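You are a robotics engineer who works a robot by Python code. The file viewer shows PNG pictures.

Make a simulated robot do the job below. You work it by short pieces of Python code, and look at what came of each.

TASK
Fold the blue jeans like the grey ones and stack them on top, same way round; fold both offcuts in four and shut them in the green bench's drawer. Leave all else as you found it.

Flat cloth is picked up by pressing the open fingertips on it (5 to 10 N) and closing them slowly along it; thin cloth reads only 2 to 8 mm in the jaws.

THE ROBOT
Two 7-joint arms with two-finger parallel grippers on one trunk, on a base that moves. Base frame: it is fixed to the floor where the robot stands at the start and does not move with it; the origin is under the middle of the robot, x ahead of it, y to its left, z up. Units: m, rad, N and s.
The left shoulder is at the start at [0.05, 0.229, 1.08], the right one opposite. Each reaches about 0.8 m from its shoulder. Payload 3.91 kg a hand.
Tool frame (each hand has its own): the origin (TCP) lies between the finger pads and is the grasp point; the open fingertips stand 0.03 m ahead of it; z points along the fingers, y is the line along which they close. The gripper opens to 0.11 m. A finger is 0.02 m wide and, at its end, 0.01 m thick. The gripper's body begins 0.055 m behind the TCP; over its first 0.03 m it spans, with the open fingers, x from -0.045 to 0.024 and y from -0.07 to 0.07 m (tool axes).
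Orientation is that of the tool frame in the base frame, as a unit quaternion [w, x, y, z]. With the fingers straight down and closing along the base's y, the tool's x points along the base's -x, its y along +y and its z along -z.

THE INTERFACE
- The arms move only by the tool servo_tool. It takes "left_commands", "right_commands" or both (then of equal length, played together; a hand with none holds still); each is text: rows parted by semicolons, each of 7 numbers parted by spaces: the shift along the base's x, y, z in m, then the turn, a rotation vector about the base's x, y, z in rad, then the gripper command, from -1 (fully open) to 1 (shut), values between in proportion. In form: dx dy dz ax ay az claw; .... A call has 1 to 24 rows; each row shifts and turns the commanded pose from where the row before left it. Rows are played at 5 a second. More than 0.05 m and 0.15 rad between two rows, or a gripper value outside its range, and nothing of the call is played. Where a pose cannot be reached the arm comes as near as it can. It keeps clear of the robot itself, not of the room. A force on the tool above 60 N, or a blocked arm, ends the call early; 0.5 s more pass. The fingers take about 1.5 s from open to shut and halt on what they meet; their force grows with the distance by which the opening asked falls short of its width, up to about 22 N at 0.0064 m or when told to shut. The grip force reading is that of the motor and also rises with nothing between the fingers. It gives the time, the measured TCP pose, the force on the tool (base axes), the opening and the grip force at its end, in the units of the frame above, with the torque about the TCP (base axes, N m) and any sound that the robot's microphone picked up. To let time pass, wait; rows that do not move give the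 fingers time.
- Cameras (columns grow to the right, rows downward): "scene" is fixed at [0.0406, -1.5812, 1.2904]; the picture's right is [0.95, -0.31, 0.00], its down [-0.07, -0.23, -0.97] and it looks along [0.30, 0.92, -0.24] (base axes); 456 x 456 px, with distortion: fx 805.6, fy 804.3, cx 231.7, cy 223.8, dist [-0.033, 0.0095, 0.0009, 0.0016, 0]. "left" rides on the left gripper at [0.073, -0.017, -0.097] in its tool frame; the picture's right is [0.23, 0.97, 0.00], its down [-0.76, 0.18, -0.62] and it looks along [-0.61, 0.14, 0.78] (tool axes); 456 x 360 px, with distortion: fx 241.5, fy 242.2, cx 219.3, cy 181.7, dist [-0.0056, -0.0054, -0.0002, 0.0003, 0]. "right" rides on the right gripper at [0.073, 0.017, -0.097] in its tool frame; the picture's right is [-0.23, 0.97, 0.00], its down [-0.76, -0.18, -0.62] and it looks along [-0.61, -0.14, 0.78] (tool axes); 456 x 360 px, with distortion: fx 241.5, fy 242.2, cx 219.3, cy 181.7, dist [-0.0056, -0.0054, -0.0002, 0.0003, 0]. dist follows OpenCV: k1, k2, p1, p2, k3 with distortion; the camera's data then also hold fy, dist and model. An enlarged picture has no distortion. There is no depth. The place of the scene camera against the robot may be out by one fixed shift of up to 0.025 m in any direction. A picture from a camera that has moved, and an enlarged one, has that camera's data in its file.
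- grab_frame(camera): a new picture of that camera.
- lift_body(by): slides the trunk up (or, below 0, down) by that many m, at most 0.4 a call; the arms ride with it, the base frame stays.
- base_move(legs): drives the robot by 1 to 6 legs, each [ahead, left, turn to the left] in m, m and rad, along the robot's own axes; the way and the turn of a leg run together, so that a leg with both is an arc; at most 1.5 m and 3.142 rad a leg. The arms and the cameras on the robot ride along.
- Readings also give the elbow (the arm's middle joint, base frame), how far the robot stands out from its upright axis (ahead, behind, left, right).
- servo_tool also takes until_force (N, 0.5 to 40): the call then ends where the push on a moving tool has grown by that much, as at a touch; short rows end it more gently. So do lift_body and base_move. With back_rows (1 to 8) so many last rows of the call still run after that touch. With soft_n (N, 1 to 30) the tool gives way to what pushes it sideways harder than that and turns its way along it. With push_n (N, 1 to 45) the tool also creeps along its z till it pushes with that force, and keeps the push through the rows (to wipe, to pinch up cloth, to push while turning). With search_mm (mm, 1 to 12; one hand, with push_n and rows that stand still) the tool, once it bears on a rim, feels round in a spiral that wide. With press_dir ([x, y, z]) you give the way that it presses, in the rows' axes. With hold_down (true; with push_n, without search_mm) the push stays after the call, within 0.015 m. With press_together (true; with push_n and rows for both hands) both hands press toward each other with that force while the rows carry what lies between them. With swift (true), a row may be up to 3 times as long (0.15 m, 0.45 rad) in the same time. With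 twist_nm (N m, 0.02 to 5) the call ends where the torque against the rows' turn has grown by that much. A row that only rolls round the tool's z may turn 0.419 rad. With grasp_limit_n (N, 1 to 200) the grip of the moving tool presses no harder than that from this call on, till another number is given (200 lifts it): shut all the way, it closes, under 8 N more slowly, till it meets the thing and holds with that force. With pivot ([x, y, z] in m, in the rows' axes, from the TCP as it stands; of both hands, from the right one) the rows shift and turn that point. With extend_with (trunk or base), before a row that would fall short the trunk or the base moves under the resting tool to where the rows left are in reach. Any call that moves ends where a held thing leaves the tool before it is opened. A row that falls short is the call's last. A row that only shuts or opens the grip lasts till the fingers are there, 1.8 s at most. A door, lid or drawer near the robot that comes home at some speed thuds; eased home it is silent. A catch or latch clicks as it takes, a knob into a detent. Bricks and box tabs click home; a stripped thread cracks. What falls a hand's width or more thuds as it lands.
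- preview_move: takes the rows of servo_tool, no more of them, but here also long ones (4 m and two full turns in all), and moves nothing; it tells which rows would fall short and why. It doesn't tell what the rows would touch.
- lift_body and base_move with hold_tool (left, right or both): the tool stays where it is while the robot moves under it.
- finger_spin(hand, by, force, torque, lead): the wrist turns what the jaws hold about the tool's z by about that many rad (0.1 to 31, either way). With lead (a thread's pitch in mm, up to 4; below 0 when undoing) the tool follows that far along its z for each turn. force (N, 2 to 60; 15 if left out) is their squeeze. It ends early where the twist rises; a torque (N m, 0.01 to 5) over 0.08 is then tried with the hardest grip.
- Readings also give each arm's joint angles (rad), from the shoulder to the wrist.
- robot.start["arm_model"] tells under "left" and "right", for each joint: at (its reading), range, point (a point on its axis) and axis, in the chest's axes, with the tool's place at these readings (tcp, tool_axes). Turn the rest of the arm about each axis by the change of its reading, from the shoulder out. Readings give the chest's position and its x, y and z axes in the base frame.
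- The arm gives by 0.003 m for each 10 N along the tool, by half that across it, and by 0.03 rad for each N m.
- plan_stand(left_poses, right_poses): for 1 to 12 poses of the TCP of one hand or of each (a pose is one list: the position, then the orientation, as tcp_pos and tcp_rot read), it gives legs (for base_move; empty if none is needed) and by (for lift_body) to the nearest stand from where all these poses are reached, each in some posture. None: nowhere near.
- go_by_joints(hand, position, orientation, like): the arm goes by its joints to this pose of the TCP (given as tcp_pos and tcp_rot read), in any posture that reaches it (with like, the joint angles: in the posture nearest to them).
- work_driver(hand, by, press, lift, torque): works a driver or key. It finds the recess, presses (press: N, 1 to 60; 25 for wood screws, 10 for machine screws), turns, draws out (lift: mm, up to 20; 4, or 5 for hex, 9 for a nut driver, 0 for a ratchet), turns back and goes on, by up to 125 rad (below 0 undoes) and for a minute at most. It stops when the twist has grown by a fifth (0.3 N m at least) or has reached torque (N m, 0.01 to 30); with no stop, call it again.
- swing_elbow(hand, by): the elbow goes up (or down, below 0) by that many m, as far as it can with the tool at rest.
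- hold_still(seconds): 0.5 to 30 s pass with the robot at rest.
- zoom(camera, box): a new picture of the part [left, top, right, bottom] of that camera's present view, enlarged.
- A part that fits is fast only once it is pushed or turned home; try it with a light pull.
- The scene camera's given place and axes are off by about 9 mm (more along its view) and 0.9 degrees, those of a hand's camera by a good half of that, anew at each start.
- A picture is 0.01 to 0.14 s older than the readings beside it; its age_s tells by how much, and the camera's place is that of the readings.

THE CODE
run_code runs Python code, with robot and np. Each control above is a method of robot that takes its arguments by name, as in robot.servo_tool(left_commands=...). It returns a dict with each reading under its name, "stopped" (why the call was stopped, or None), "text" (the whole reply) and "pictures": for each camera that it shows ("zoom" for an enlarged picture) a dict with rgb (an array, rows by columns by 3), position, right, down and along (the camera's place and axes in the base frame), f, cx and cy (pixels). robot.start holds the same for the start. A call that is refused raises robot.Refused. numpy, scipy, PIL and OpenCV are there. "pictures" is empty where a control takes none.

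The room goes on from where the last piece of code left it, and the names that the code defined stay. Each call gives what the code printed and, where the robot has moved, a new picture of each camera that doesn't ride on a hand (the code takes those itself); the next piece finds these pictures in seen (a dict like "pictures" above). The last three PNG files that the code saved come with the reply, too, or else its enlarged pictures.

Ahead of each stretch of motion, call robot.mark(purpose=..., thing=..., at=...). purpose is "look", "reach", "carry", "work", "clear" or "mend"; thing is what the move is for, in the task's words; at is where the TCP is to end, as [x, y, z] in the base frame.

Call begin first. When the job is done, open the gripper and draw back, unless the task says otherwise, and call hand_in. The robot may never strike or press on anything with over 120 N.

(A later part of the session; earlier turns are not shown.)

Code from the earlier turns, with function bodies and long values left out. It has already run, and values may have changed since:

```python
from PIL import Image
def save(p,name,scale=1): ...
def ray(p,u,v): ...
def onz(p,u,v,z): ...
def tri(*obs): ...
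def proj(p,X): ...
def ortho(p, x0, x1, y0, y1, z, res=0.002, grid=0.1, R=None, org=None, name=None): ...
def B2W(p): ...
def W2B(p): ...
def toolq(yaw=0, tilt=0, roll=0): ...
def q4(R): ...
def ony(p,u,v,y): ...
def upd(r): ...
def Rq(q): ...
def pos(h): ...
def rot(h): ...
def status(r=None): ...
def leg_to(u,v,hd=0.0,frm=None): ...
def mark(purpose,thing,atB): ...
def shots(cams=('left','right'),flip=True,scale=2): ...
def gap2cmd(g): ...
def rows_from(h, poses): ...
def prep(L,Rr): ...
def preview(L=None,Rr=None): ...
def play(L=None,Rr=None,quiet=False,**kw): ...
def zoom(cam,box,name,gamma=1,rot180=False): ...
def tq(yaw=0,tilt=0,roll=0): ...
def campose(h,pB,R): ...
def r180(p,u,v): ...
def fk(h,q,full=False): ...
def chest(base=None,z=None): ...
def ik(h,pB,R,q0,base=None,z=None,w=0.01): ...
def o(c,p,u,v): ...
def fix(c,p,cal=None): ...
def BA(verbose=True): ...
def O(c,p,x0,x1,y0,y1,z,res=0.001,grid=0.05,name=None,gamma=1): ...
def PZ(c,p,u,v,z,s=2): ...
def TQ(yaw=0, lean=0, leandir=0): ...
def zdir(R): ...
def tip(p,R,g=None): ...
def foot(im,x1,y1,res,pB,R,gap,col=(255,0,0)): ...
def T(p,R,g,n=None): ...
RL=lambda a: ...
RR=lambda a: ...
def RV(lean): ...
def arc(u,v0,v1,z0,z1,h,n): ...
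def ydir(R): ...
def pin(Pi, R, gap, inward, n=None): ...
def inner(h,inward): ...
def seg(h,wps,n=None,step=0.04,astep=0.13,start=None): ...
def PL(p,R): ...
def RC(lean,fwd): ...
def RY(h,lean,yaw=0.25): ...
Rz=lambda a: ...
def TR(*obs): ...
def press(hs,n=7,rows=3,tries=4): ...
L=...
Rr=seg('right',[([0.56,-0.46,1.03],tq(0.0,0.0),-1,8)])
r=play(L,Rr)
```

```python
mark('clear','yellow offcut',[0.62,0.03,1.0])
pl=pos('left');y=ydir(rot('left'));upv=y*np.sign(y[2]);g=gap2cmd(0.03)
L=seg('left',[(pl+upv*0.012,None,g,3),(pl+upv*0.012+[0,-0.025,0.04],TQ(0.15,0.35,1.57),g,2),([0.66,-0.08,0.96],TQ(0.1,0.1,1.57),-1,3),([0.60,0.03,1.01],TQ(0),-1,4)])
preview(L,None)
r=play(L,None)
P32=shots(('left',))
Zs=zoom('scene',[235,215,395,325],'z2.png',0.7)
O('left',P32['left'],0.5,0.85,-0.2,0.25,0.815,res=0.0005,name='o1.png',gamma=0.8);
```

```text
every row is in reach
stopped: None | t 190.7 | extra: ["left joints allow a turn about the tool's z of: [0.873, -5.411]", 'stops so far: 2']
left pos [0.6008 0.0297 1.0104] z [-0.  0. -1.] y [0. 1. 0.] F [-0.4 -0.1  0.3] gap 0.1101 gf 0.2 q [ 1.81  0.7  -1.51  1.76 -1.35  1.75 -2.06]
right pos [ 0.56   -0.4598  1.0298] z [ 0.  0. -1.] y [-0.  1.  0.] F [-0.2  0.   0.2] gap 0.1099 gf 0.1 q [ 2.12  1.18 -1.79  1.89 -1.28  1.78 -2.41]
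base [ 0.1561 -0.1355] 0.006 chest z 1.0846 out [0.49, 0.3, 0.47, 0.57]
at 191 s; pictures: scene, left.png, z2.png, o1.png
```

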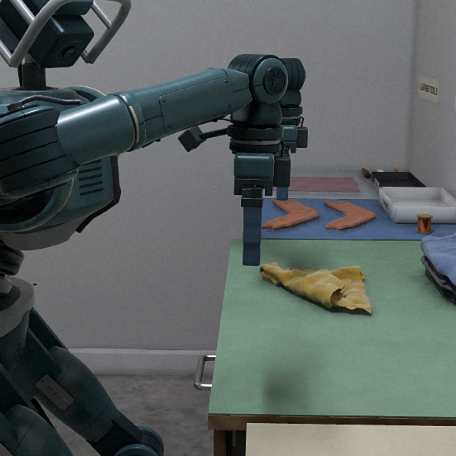

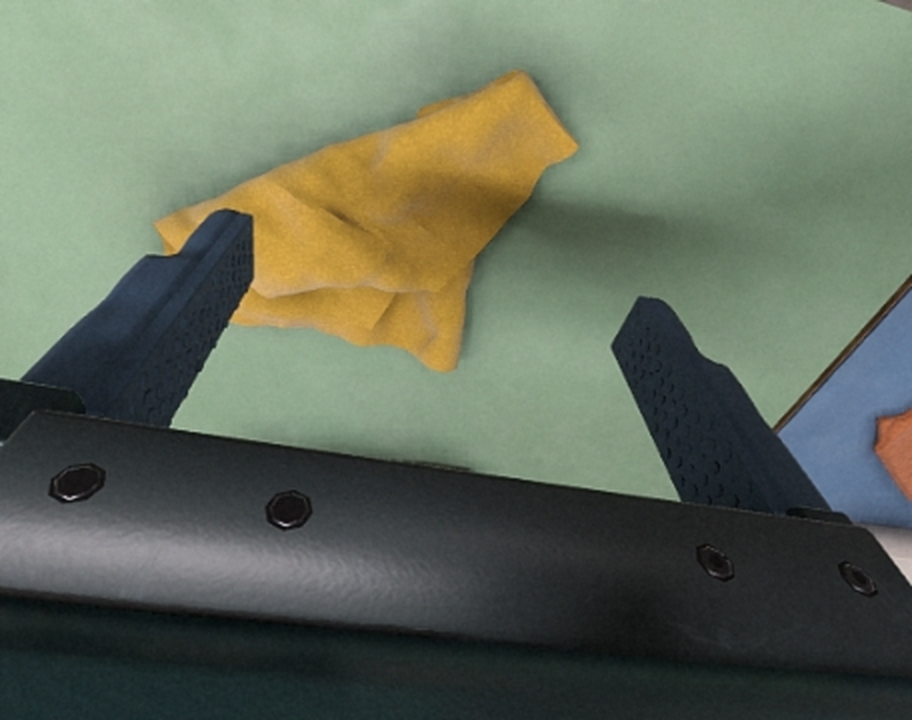

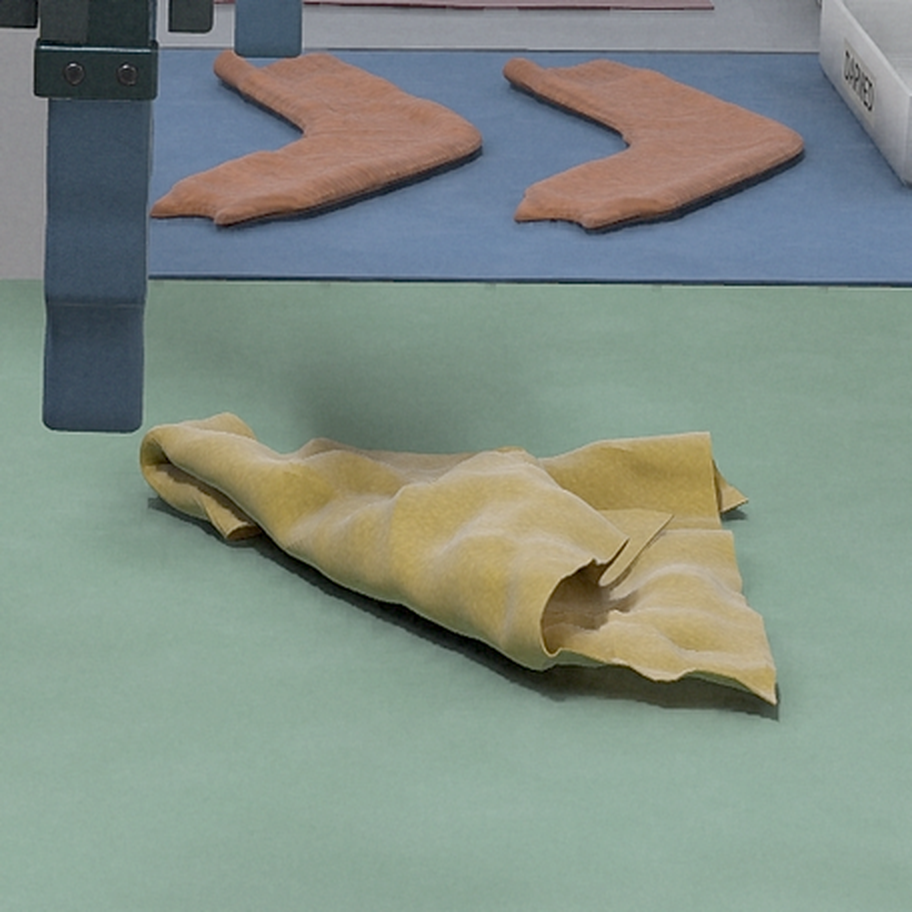

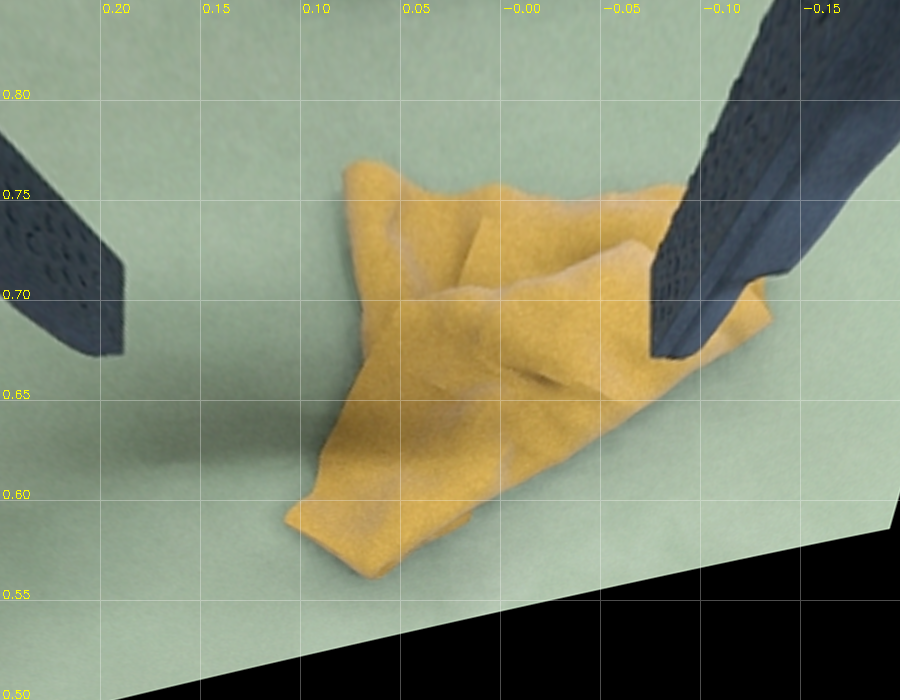

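```python
A=PZ('scene',Zs,777,703,0.808);D=PZ('scene',Zs,747,503,0.806);print(A,D,PZ('scene',Zs,672,515,0.815))
print(TR(('scene',Zs,672,515),('left',P32['left'],372,329)),TR(('scene',Zs,710,433),('left',P32['left'],445,371)))
mark('reach','yellow offcut',[0.76,0.08,0.90])
g=gap2cmd(0.045)
L=seg('left',[T([0.745,0.075,0.885],TQ(1.571),g,12)])
Rr=seg('right',[T([0.745,-0.17,0.885],TQ(-1.571),g,12)])
preview(L,Rr)
r=play(L,Rr)
P33=shots()
a=O('left',P33['left'],0.66,0.84,-0.02,0.16,0.806,res=0.0003,grid=0.02,gamma=0.8);b=O('right',P33['right'],0.66,0.84,-0.24,-0.06,0.806,res=0.0003,grid=0.02,gamma=0.8)
Image.fromarray(np.hstack([a,b])).save('o2.png')
```

```text
[ 0.7549 -0.1363  0.808 ] [0.7691 0.0776 0.806 ] [0.7385 0.0312 0.815 ]
(array([0.7363, 0.0096, 0.8217]), [0.0001, 0.0001]) (array([0.7538, 0.0674, 0.8337]), [0.0, 0.0])
every row is in reach
stopped: None | t 193.7 | extra: ["left joints allow a turn about the tool's z of: [1.92, -4.014]", "right joints allow a turn about the tool's z of: [4.014, -2.094]", 'stops so far: 2']
left pos [0.7443 0.0745 0.9145] z [-0.  0. -1.] y [-1.   -0.01  0.  ] F [-1.  -0.4 -0.1] gap 0.045 gf 0.0 q [ 1.66  0.48 -1.68  1.09 -1.48  1.55 -0.97]
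right pos [ 0.7435 -0.1705  0.9149] z [-0.01 -0.   -1.  ] y [ 1.   -0.01 -0.01] F [-0.6 -0.3 -0.2] gap 0.045 gf 0.0 q [ 1.74  0.07 -1.89  0.87 -1.24  1.46 -0.81]
base [ 0.1561 -0.1354] 0.006 chest z 1.0857 out [0.65, 0.3, 0.42, 0.3]
at 194 s; pictures: scene, left.png, right.png, o2.png
```

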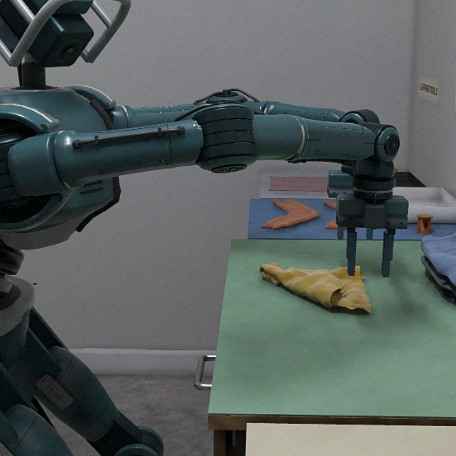

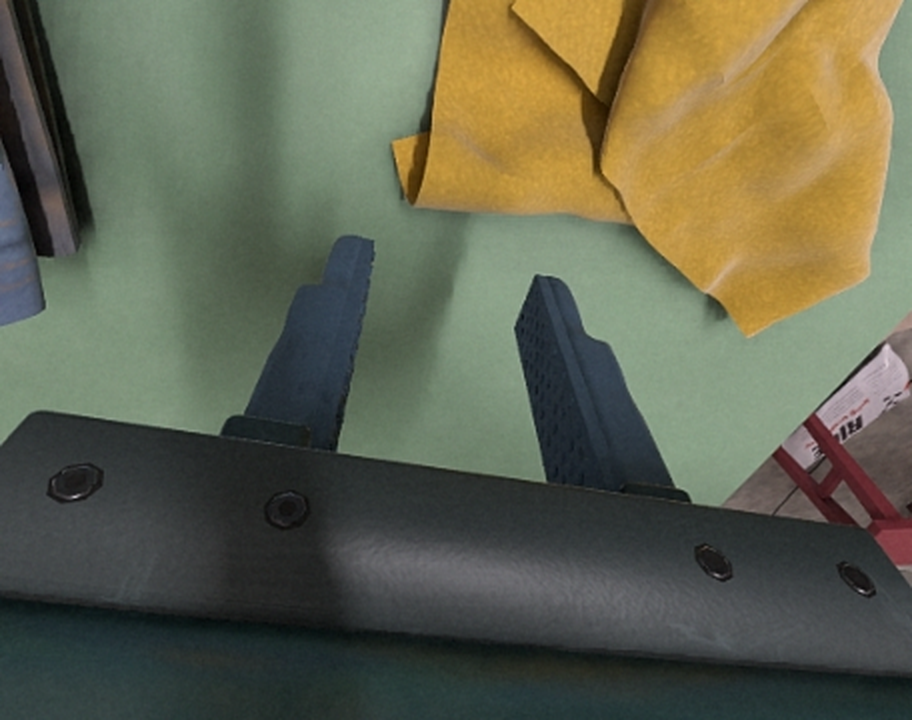

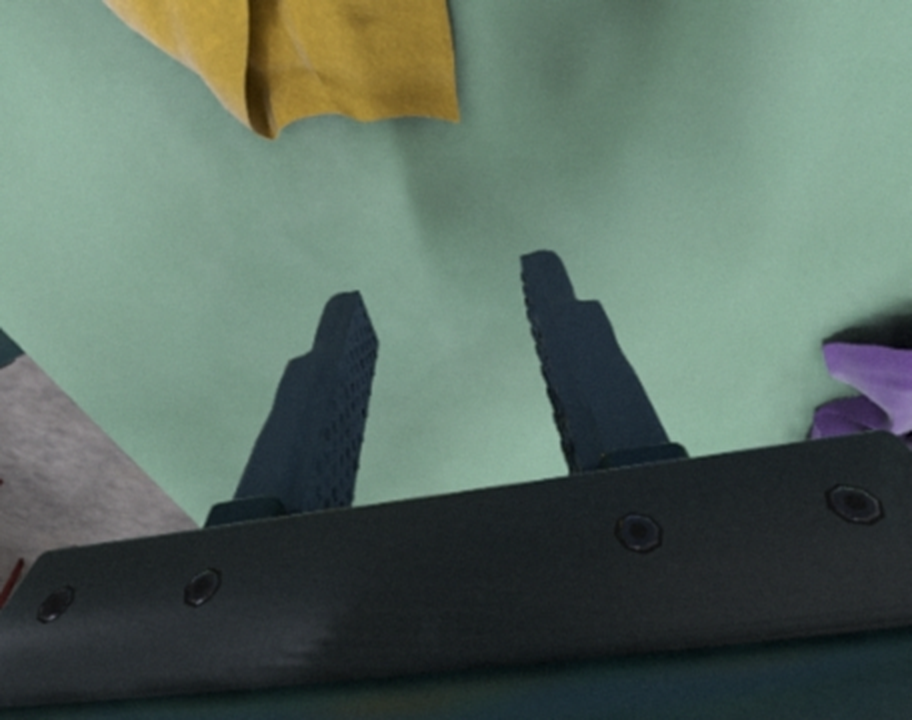

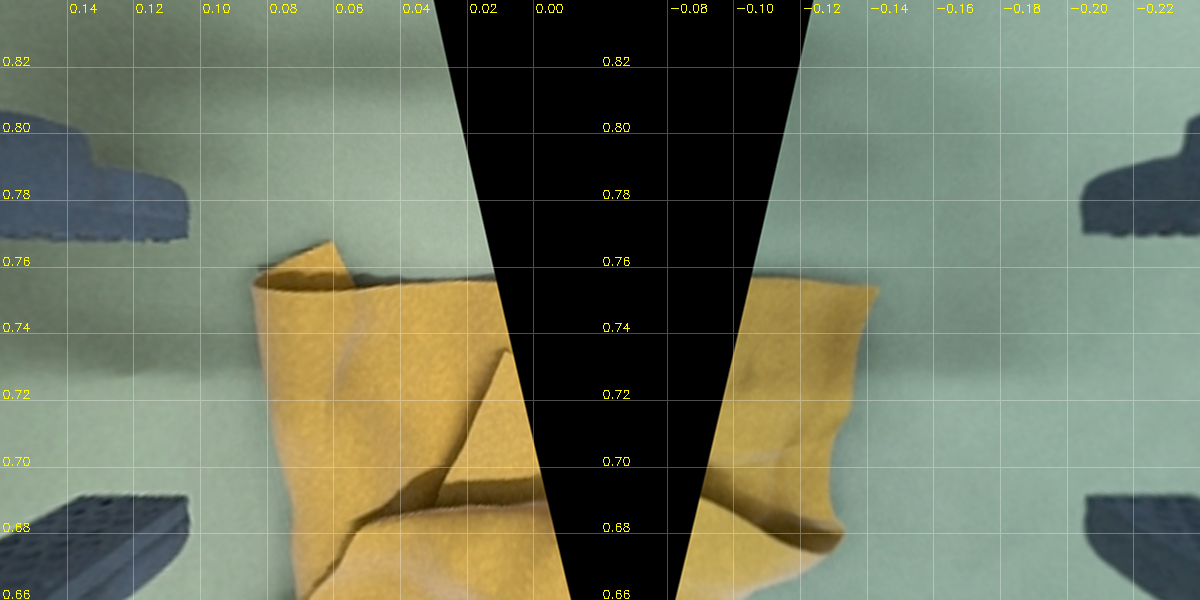

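```python
mark('reach','yellow offcut',[0.745,-0.133,0.833])
RA=TQ(-2.356);inw=np.array([-1,1,0])/2**.5
Pi=np.array([0.729,-0.117,0.808])
Rr=seg('right',[pin(Pi+[0,0,0.035],RA,0.046,inw,6),pin(Pi,RA,0.046,inw,3)])
L=seg('left',[T([0.68,0.17,0.99],TQ(1.571,0.6,-np.pi/2),gap2cmd(0.06),9)])
preview(L,Rr)
play(L,Rr,quiet=True)
press(['right'],6)
Pi=inner('right',inw);print(Pi)
P34=shots(('right',));save(P34['right'],'a.png',2)
mark('work','yellow offcut',[0.68,-0.12,1.15])
r=play(None,seg('right',[pin(Pi-inw*0.003,RA,0.014,inw,6),(None,None,1,1),(None,None,1,1)]),push_n=7)
P34=shots(('right',))
```

```text
every row is in reach
right pressed [ 0.7458 -0.1335  0.8339] F [-1.8 -0.2  6.2] T [0.116 0.032 0.03 ]
[ 0.7301 -0.1174  0.8039]
stopped: None | t 199.2 | extra: ["right joints allow a turn about the tool's z of: [3.142, -2.967]", 'stops so far: 2']
left pos [0.6803 0.1875 1.0148] z [ 0.   -0.56 -0.83] y [-1.  0. -0.] F [-0.1 -0.1 -0.2] gap 0.061 gf 0.0 q [ 1.64  0.97 -1.39  1.21 -1.04  1.64 -1.25]
right pos [ 0.7377 -0.1237  0.8338] z [ 0. -0. -1.] y [ 0.71 -0.71  0.01] F [-1.5 -0.1  7.3] gap 0.0 gf 17.5 q [ 1.6  -0.09 -1.96  0.72 -1.26  1.34 -0.01]
base [ 0.1561 -0.1354] 0.006 chest z 1.0857 out [0.67, 0.3, 0.54, 0.3]
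at 199 s; pictures: scene, a.png, right.png
```

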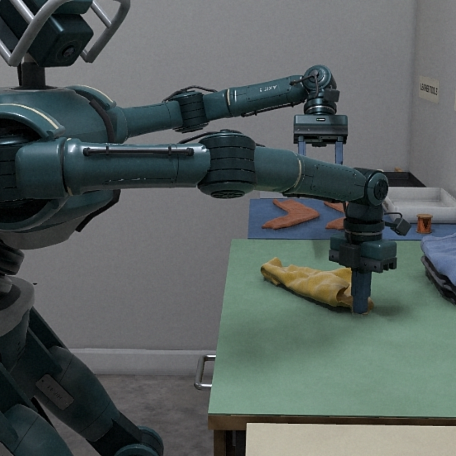

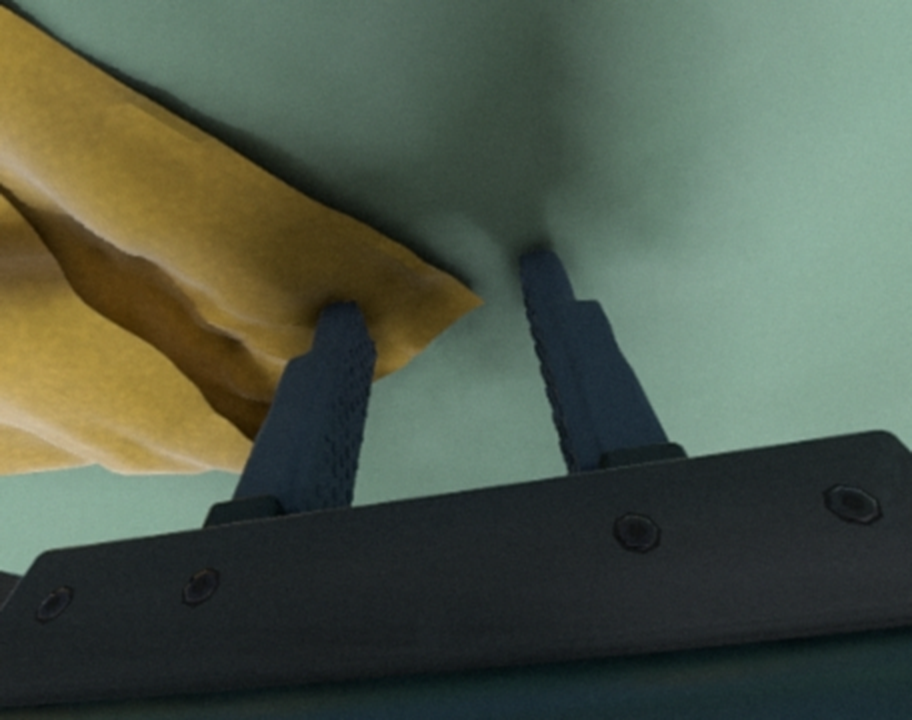

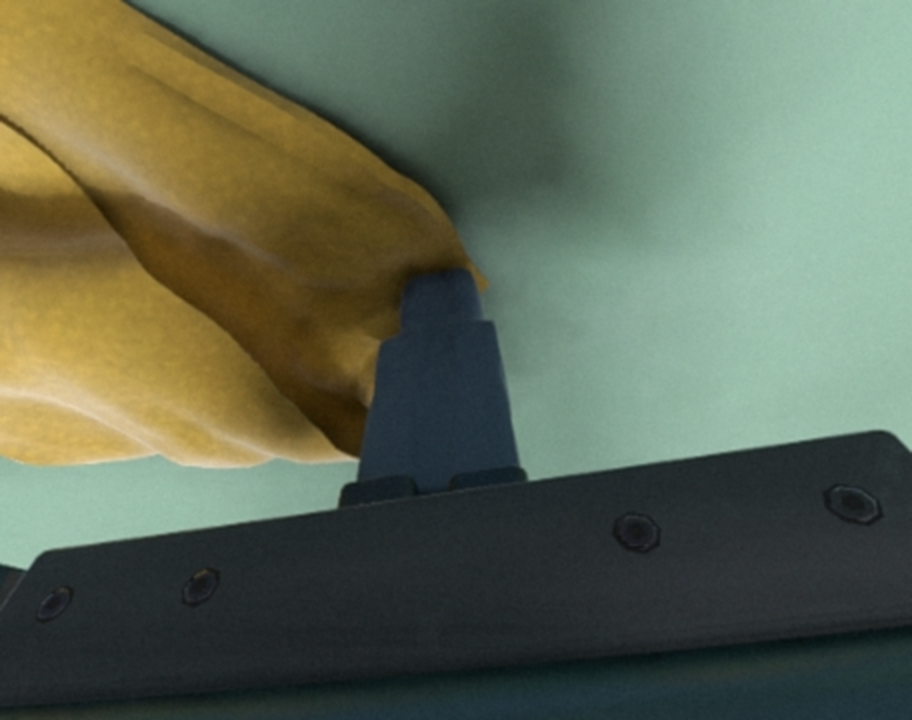

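```python
mark('mend','yellow offcut',[0.74,-0.17,0.93])
r=play(None,seg('right',[(pos('right')+[0,0,0.02],None,1,2),([0.74,-0.20,0.94],TQ(-1.571),gap2cmd(0.05),6)]))
P35=shots()
Zs=zoom('scene',[300,245,390,325],'z2.png',0.7)
```

```text
stopped: None | t 201.4 | extra: ["right joints allow a turn about the tool's z of: [4.014, -2.094]", 'stops so far: 2']
left pos [0.6808 0.1877 1.0144] z [ 0.   -0.57 -0.82] y [-1.   -0.   -0.01] F [ 0.1  0.1 -0.2] gap 0.061 gf 0.0 q [ 1.64  0.97 -1.39  1.21 -1.04  1.64 -1.25]
right pos [ 0.7398 -0.2005  0.9367] z [-0.   -0.01 -1.  ] y [ 1.  0. -0.] F [-0.6 -0.4 -0.2] gap 0.0504 gf 0.0 q [ 1.78  0.17 -1.85  0.97 -1.26  1.5  -0.8 ]
base [ 0.1561 -0.1354] 0.006 chest z 1.0856 out [0.64, 0.3, 0.54, 0.34]
at 201 s; pictures: scene, left.png, right.png, z2.png
```

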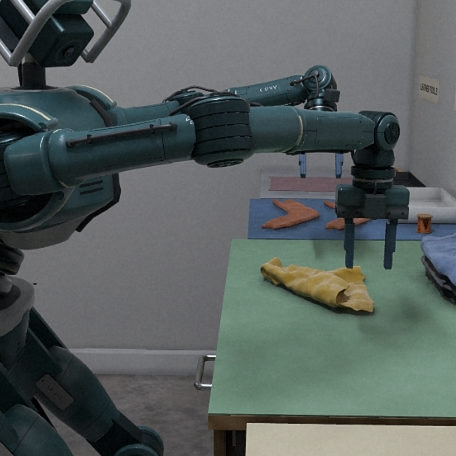

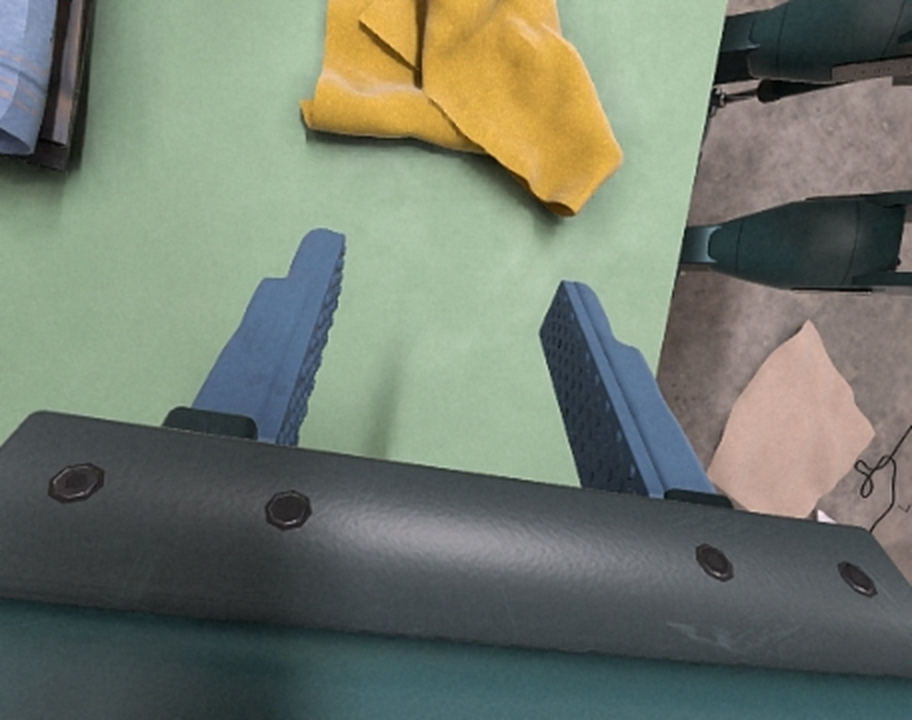

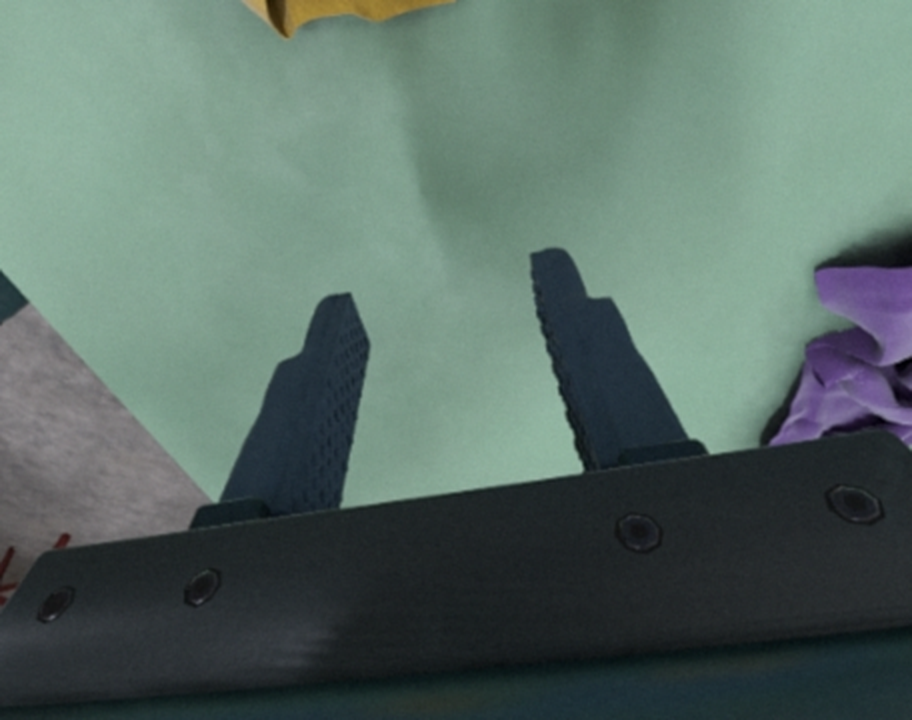

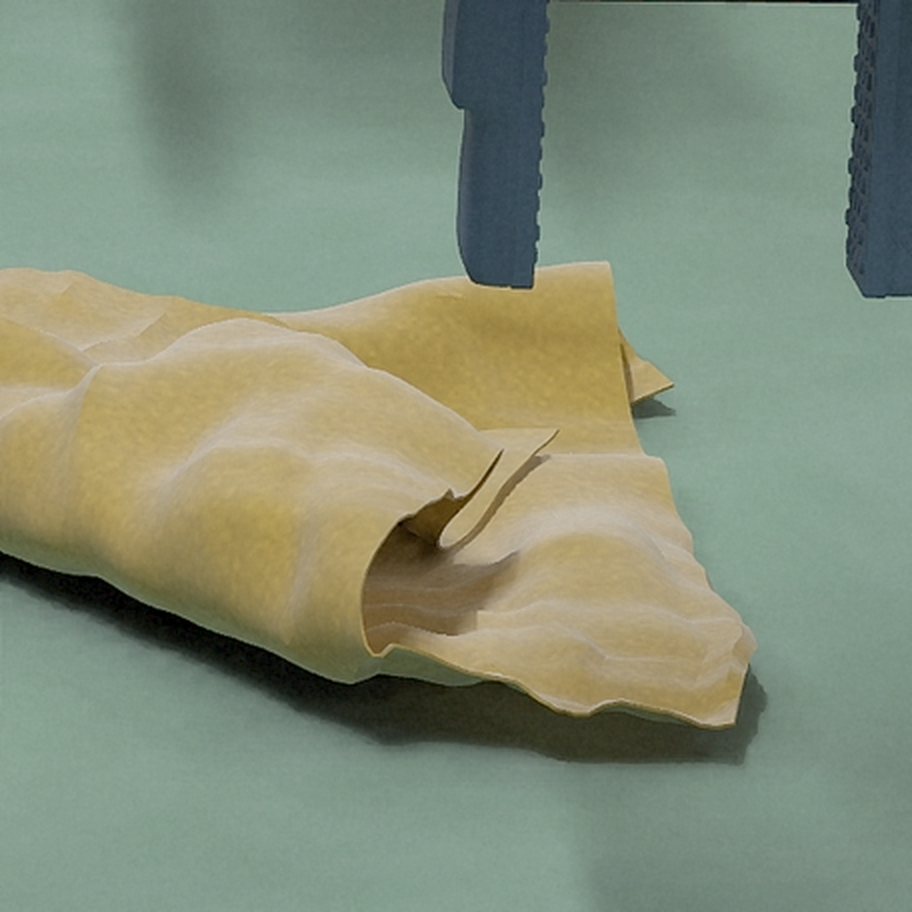

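```python
Zf=zoom('left',[340,150,456,270],'z1.png',0.8)
print('floor scrap',PZ('left',P35['left'],790,430,0.0),PZ('left',P35['left'],808,322,0.0),PZ('left',P35['left'],873,432,0.0))
g=gap2cmd(0.042)
r=play(None,seg('right',[T([0.735,-0.10,0.875],TQ(0),g,11)]))
P36=shots(('right',))
im=O('right',P36['right'],0.66,0.80,-0.18,0.04,0.81,res=0.00025,grid=0.02,gamma=0.8);foot(im,0.80,0.04,0.00025,[0.738,-0.098,0],TQ(0),0.042);Image.fromarray(im).save('o2.png')
```

```text
floor scrap [-0.4177  0.2767  0.    ] [-0.3978 -0.0097  0.    ] [-0.6723  0.2441  0.    ]
stopped: None | t 204.3 | extra: ["right joints allow a turn about the tool's z of: [5.411, -0.524]", 'stops so far: 2']
left pos [0.6808 0.1877 1.0144] z [ 0.   -0.57 -0.82] y [-1.   -0.   -0.01] F [-0.2 -0.3  0.1] gap 0.061 gf 0.0 q [ 1.64  0.97 -1.39  1.21 -1.04  1.64 -1.25]
right pos [ 0.7353 -0.1008  0.9045] z [-0. -0. -1.] y [ 0.  1. -0.] F [-0.1 -0.8  0.2] gap 0.0414 gf 0.0 q [ 1.66 -0.13 -1.76  0.67 -1.36  1.52 -2.34]
base [ 0.1561 -0.1354] 0.006 chest z 1.0856 out [0.63, 0.3, 0.54, 0.3]
at 204 s; pictures: scene, z1.png, right.png, o2.png
```

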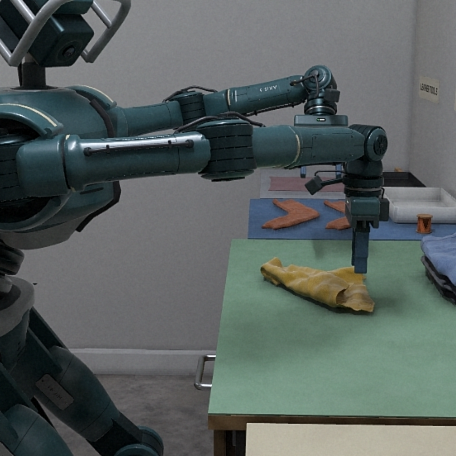

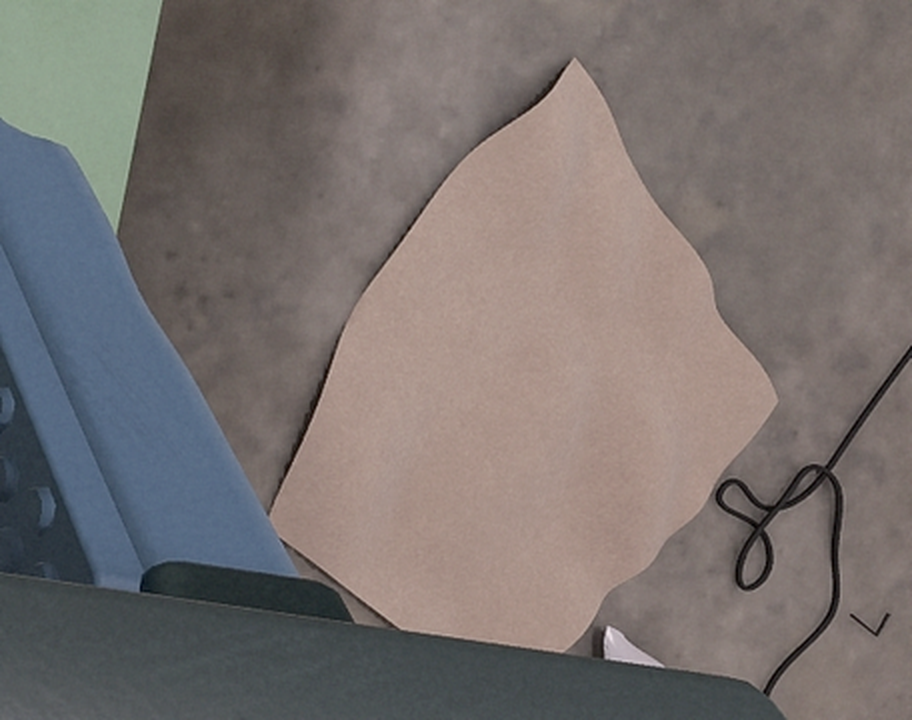

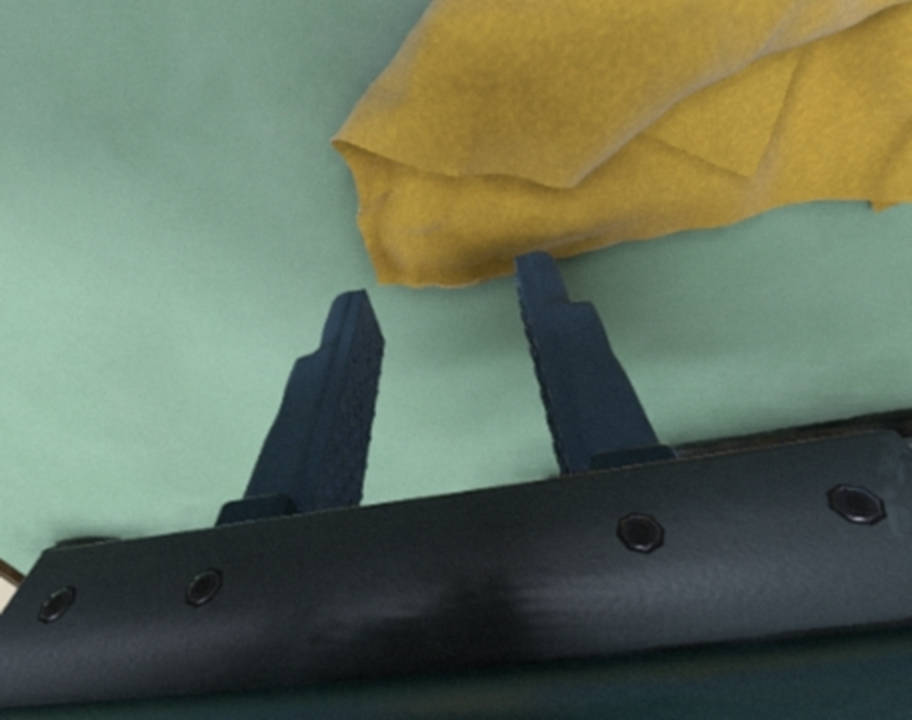

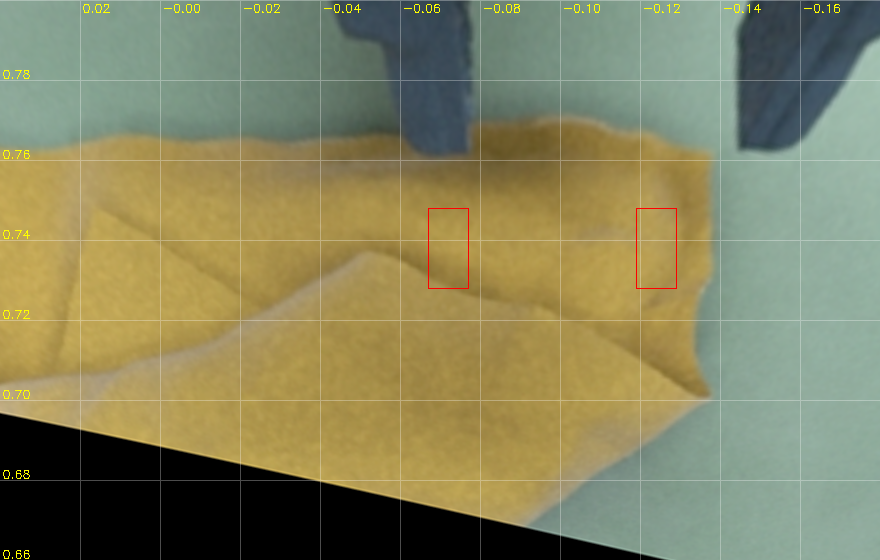

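```python
def loop_pinch(hs,n=7,rows=7):
    W={h:seg(h,[(None,None,gap2cmd(0.013),rows),(None,None,1,1),(None,None,1,1)]) for h in hs}
    return play(W.get('left'),W.get('right'),push_n=n)
g=gap2cmd(0.042)
play(None,seg('right',[T([0.749,-0.102,0.83],TQ(0),g,2),T([0.749,-0.102,0.807],TQ(0),g,2)]),quiet=True)
press(['right'],7)
P36=shots(('right',));save(P36['right'],'a.png',2)
r=loop_pinch(['right'])
P36=shots(('right',))
Zs=zoom('scene',[300,245,390,325],'z2.png',0.7)
```

```text
right pressed [ 0.7493 -0.1018  0.8335] F [-1.4 -1.8  7.8] T [ 0.26  -0.012  0.03 ]
stopped: None | t 214.6 | extra: ["right joints allow a turn about the tool's z of: [5.411, -0.524]", 'stops so far: 2']
left pos [0.68   0.1874 1.0148] z [ 0.   -0.56 -0.83] y [-1.  0. -0.] F [-0.1 -0.4  0.2] gap 0.061 gf 0.1 q [ 1.64  0.97 -1.39  1.21 -1.04  1.64 -1.25]
right pos [ 0.7492 -0.1015  0.8332] z [ 0.  0. -1.] y [0. 1. 0.] F [-1.8 -0.1  7.8] gap 0.0026 gf 4.6 q [ 1.51 -0.22 -1.79  0.44 -1.41  1.42 -2.47]
base [ 0.1561 -0.1354] 0.006 chest z 1.0857 out [0.64, 0.3, 0.54, 0.3]
at 215 s; pictures: scene, a.png, right.png, z2.png
```

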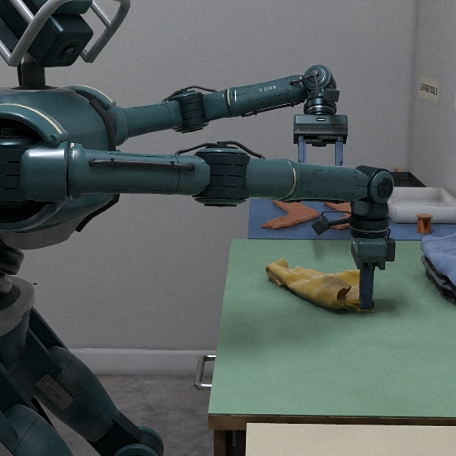

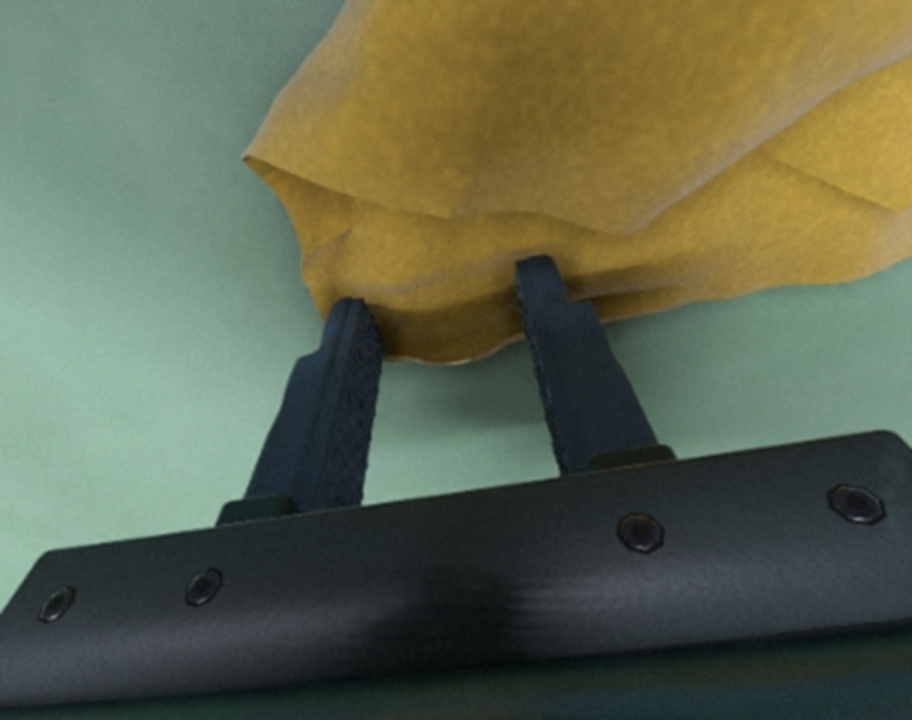

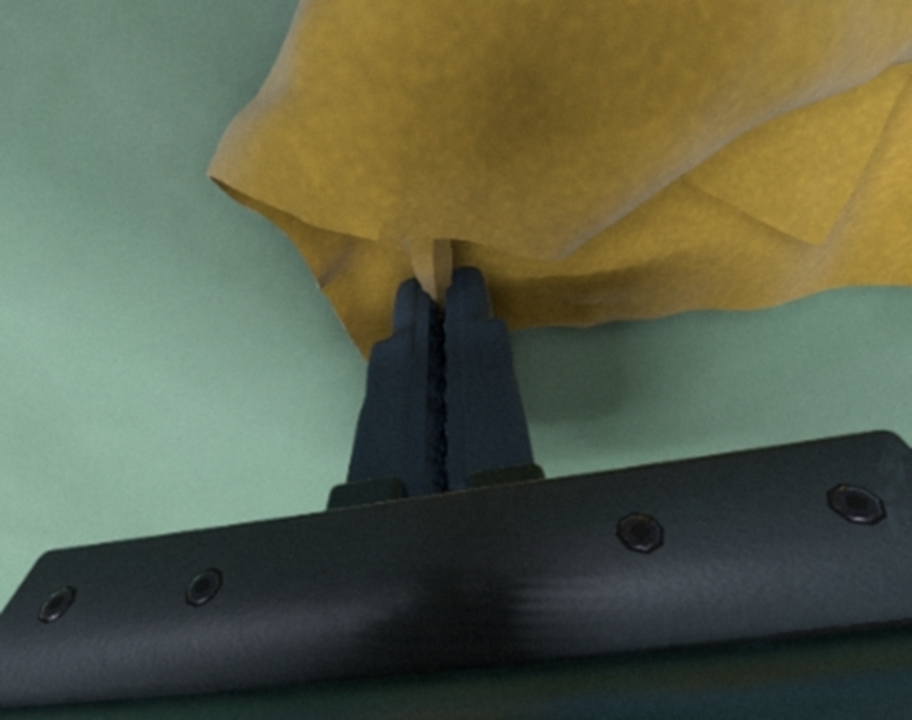

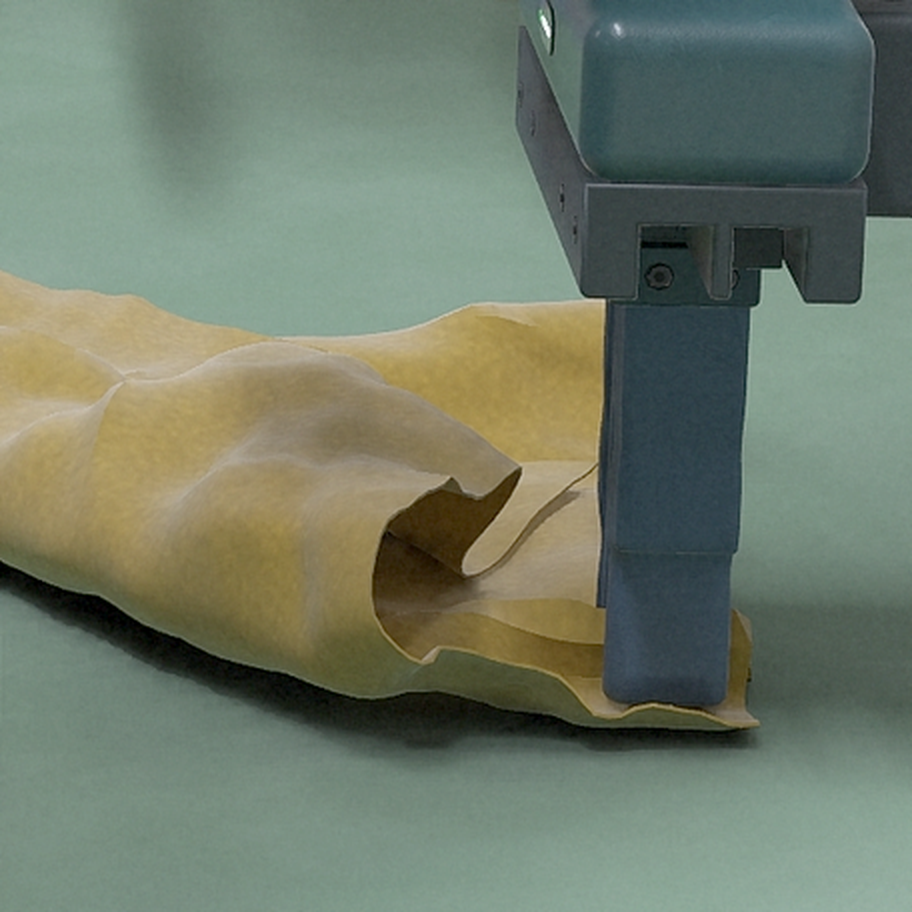

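```python
mark('work','yellow offcut',[0.67,-0.14,1.16])
Rr=seg('right',[T([0.745,-0.10,0.84],TQ(-0.1),1,3),T([0.70,-0.10,0.98],TQ(-0.7,0.1,0),1,5),T([0.68,-0.15,1.13],TQ(-1.571,0.25,0),1,7)])
preview(None,Rr)
r=play(None,Rr)
P37=shots()
Zs=zoom('scene',[230,70,430,320],'z2.png',0.7)
```

```text
every row is in reach
stopped: None | t 218.1 | extra: ["right joints allow a turn about the tool's z of: [3.84, -2.443]", 'stops so far: 2']
left pos [0.6809 0.1877 1.0143] z [ 0.   -0.56 -0.83] y [-1. -0. -0.] F [ 0.2 -0.2 -0.1] gap 0.061 gf 0.1 q [ 1.64  0.97 -1.39  1.21 -1.04  1.64 -1.25]
right pos [ 0.672  -0.1504  1.156 ] z [ 0.24  0.   -0.97] y [0.97 0.   0.24] F [-0.1 -1.6 -0.9] gap 0.0024 gf 4.4 q [ 2.18  0.16 -1.68  1.15 -1.23  1.68 -0.57]
base [ 0.1561 -0.1354] 0.006 chest z 1.0852 out [0.59, 0.3, 0.54, 0.33]
at 219 s; pictures: scene, left.png, right.png, z2.png
```

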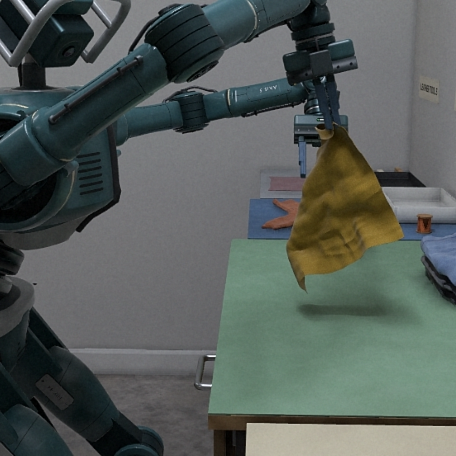

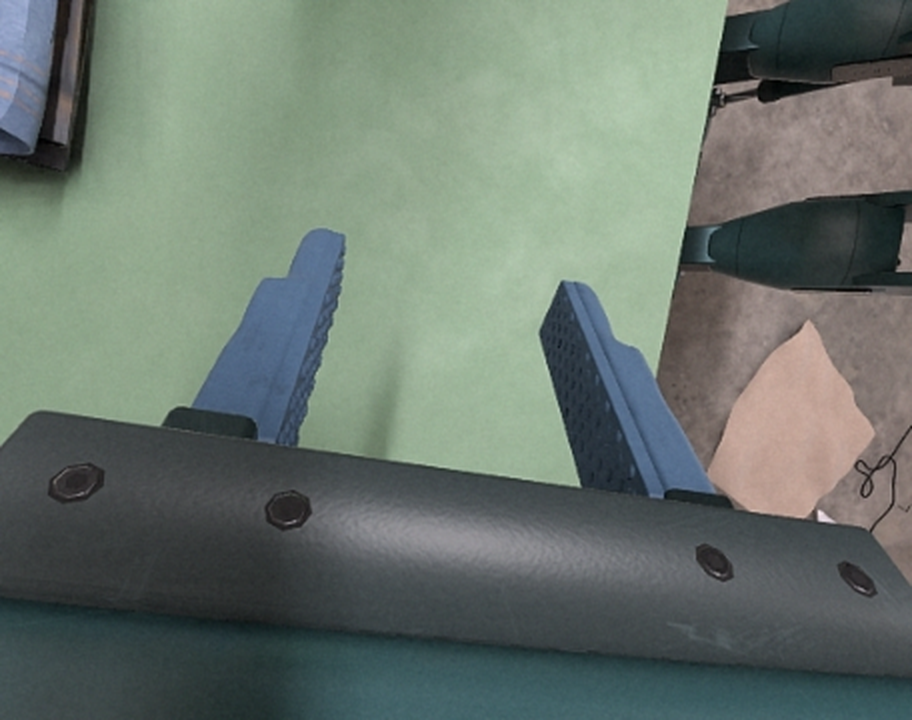

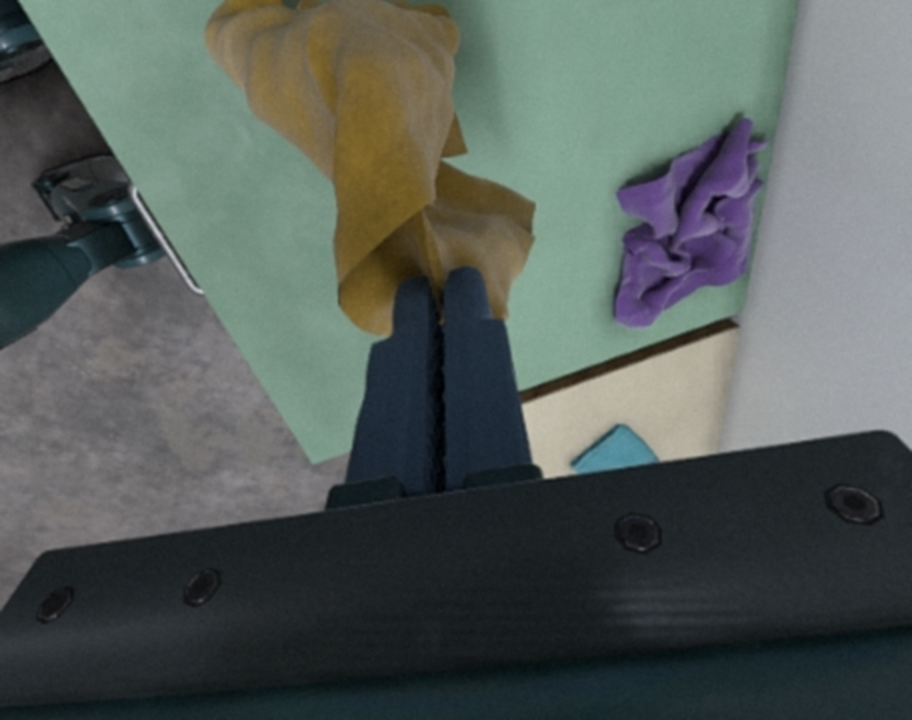

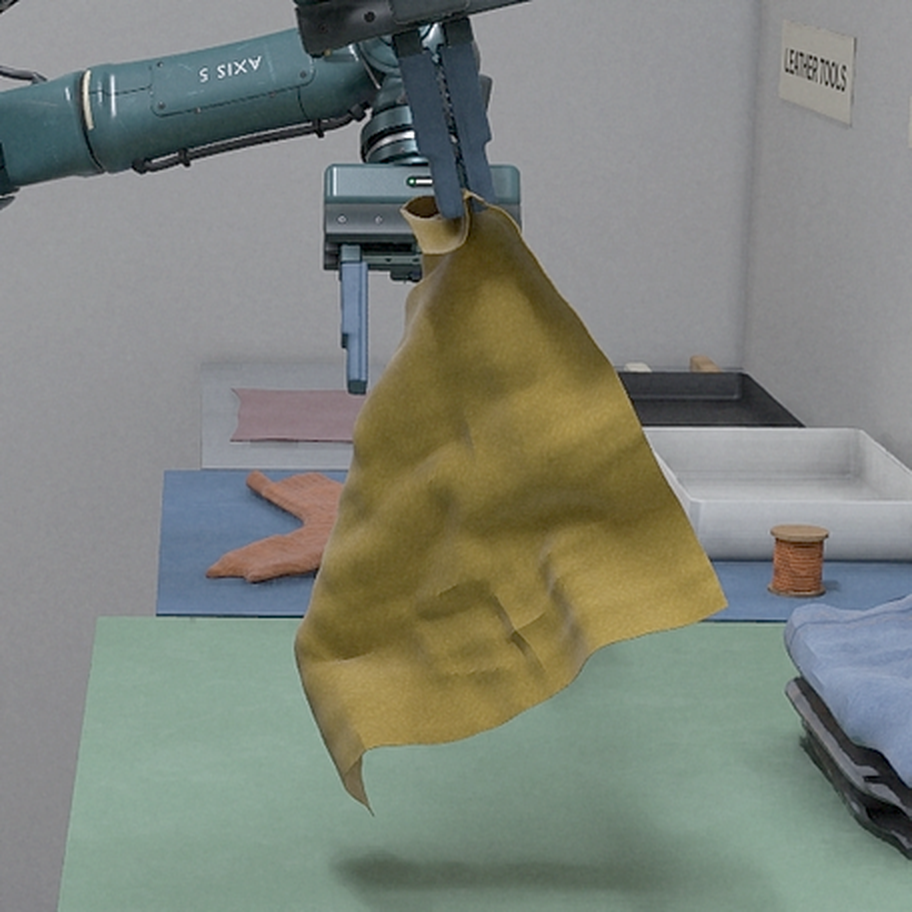

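```python
mark('reach','yellow offcut',[0.66,0.06,0.97])
Rr=seg('right',[T([0.68,-0.22,1.15],TQ(0,0.25,0),1,12)])
L=seg('left',[T([0.66,0.07,0.98],TQ(1.571,1.15,-np.pi/2),gap2cmd(0.05),12)])
preview(L,Rr)
r=play(L,Rr)
P38=shots()
Zs=zoom('scene',[230,70,430,320],'z2.png',0.7)
```

```text
every row is in reach
stopped: None | t 222.1 | extra: ["left joints allow a turn about the tool's z of: [1.745, -4.887]", "right joints allow a turn about the tool's z of: [5.585, -0.698]", 'stops so far: 2']
left pos [0.6601 0.0971 0.9929] z [-0.   -0.91 -0.41] y [-1.    0.   -0.01] F [ 0.1 -0.2  0.1] gap 0.049 gf 0.0 q [ 1.31  1.03 -1.23  1.42 -0.62  1.3  -1.34]
right pos [ 0.6741 -0.2201  1.1781] z [ 0.24 -0.01 -0.97] y [ 0.    1.   -0.01] F [-0.2 -1.4 -1. ] gap 0.0024 gf 4.3 q [ 2.15  0.33 -1.56  1.22 -1.32  1.79 -2.21]
base [ 0.1561 -0.1354] 0.006 chest z 1.0853 out [0.56, 0.3, 0.55, 0.37]
at 223 s; pictures: scene, left.png, right.png, z2.png
```

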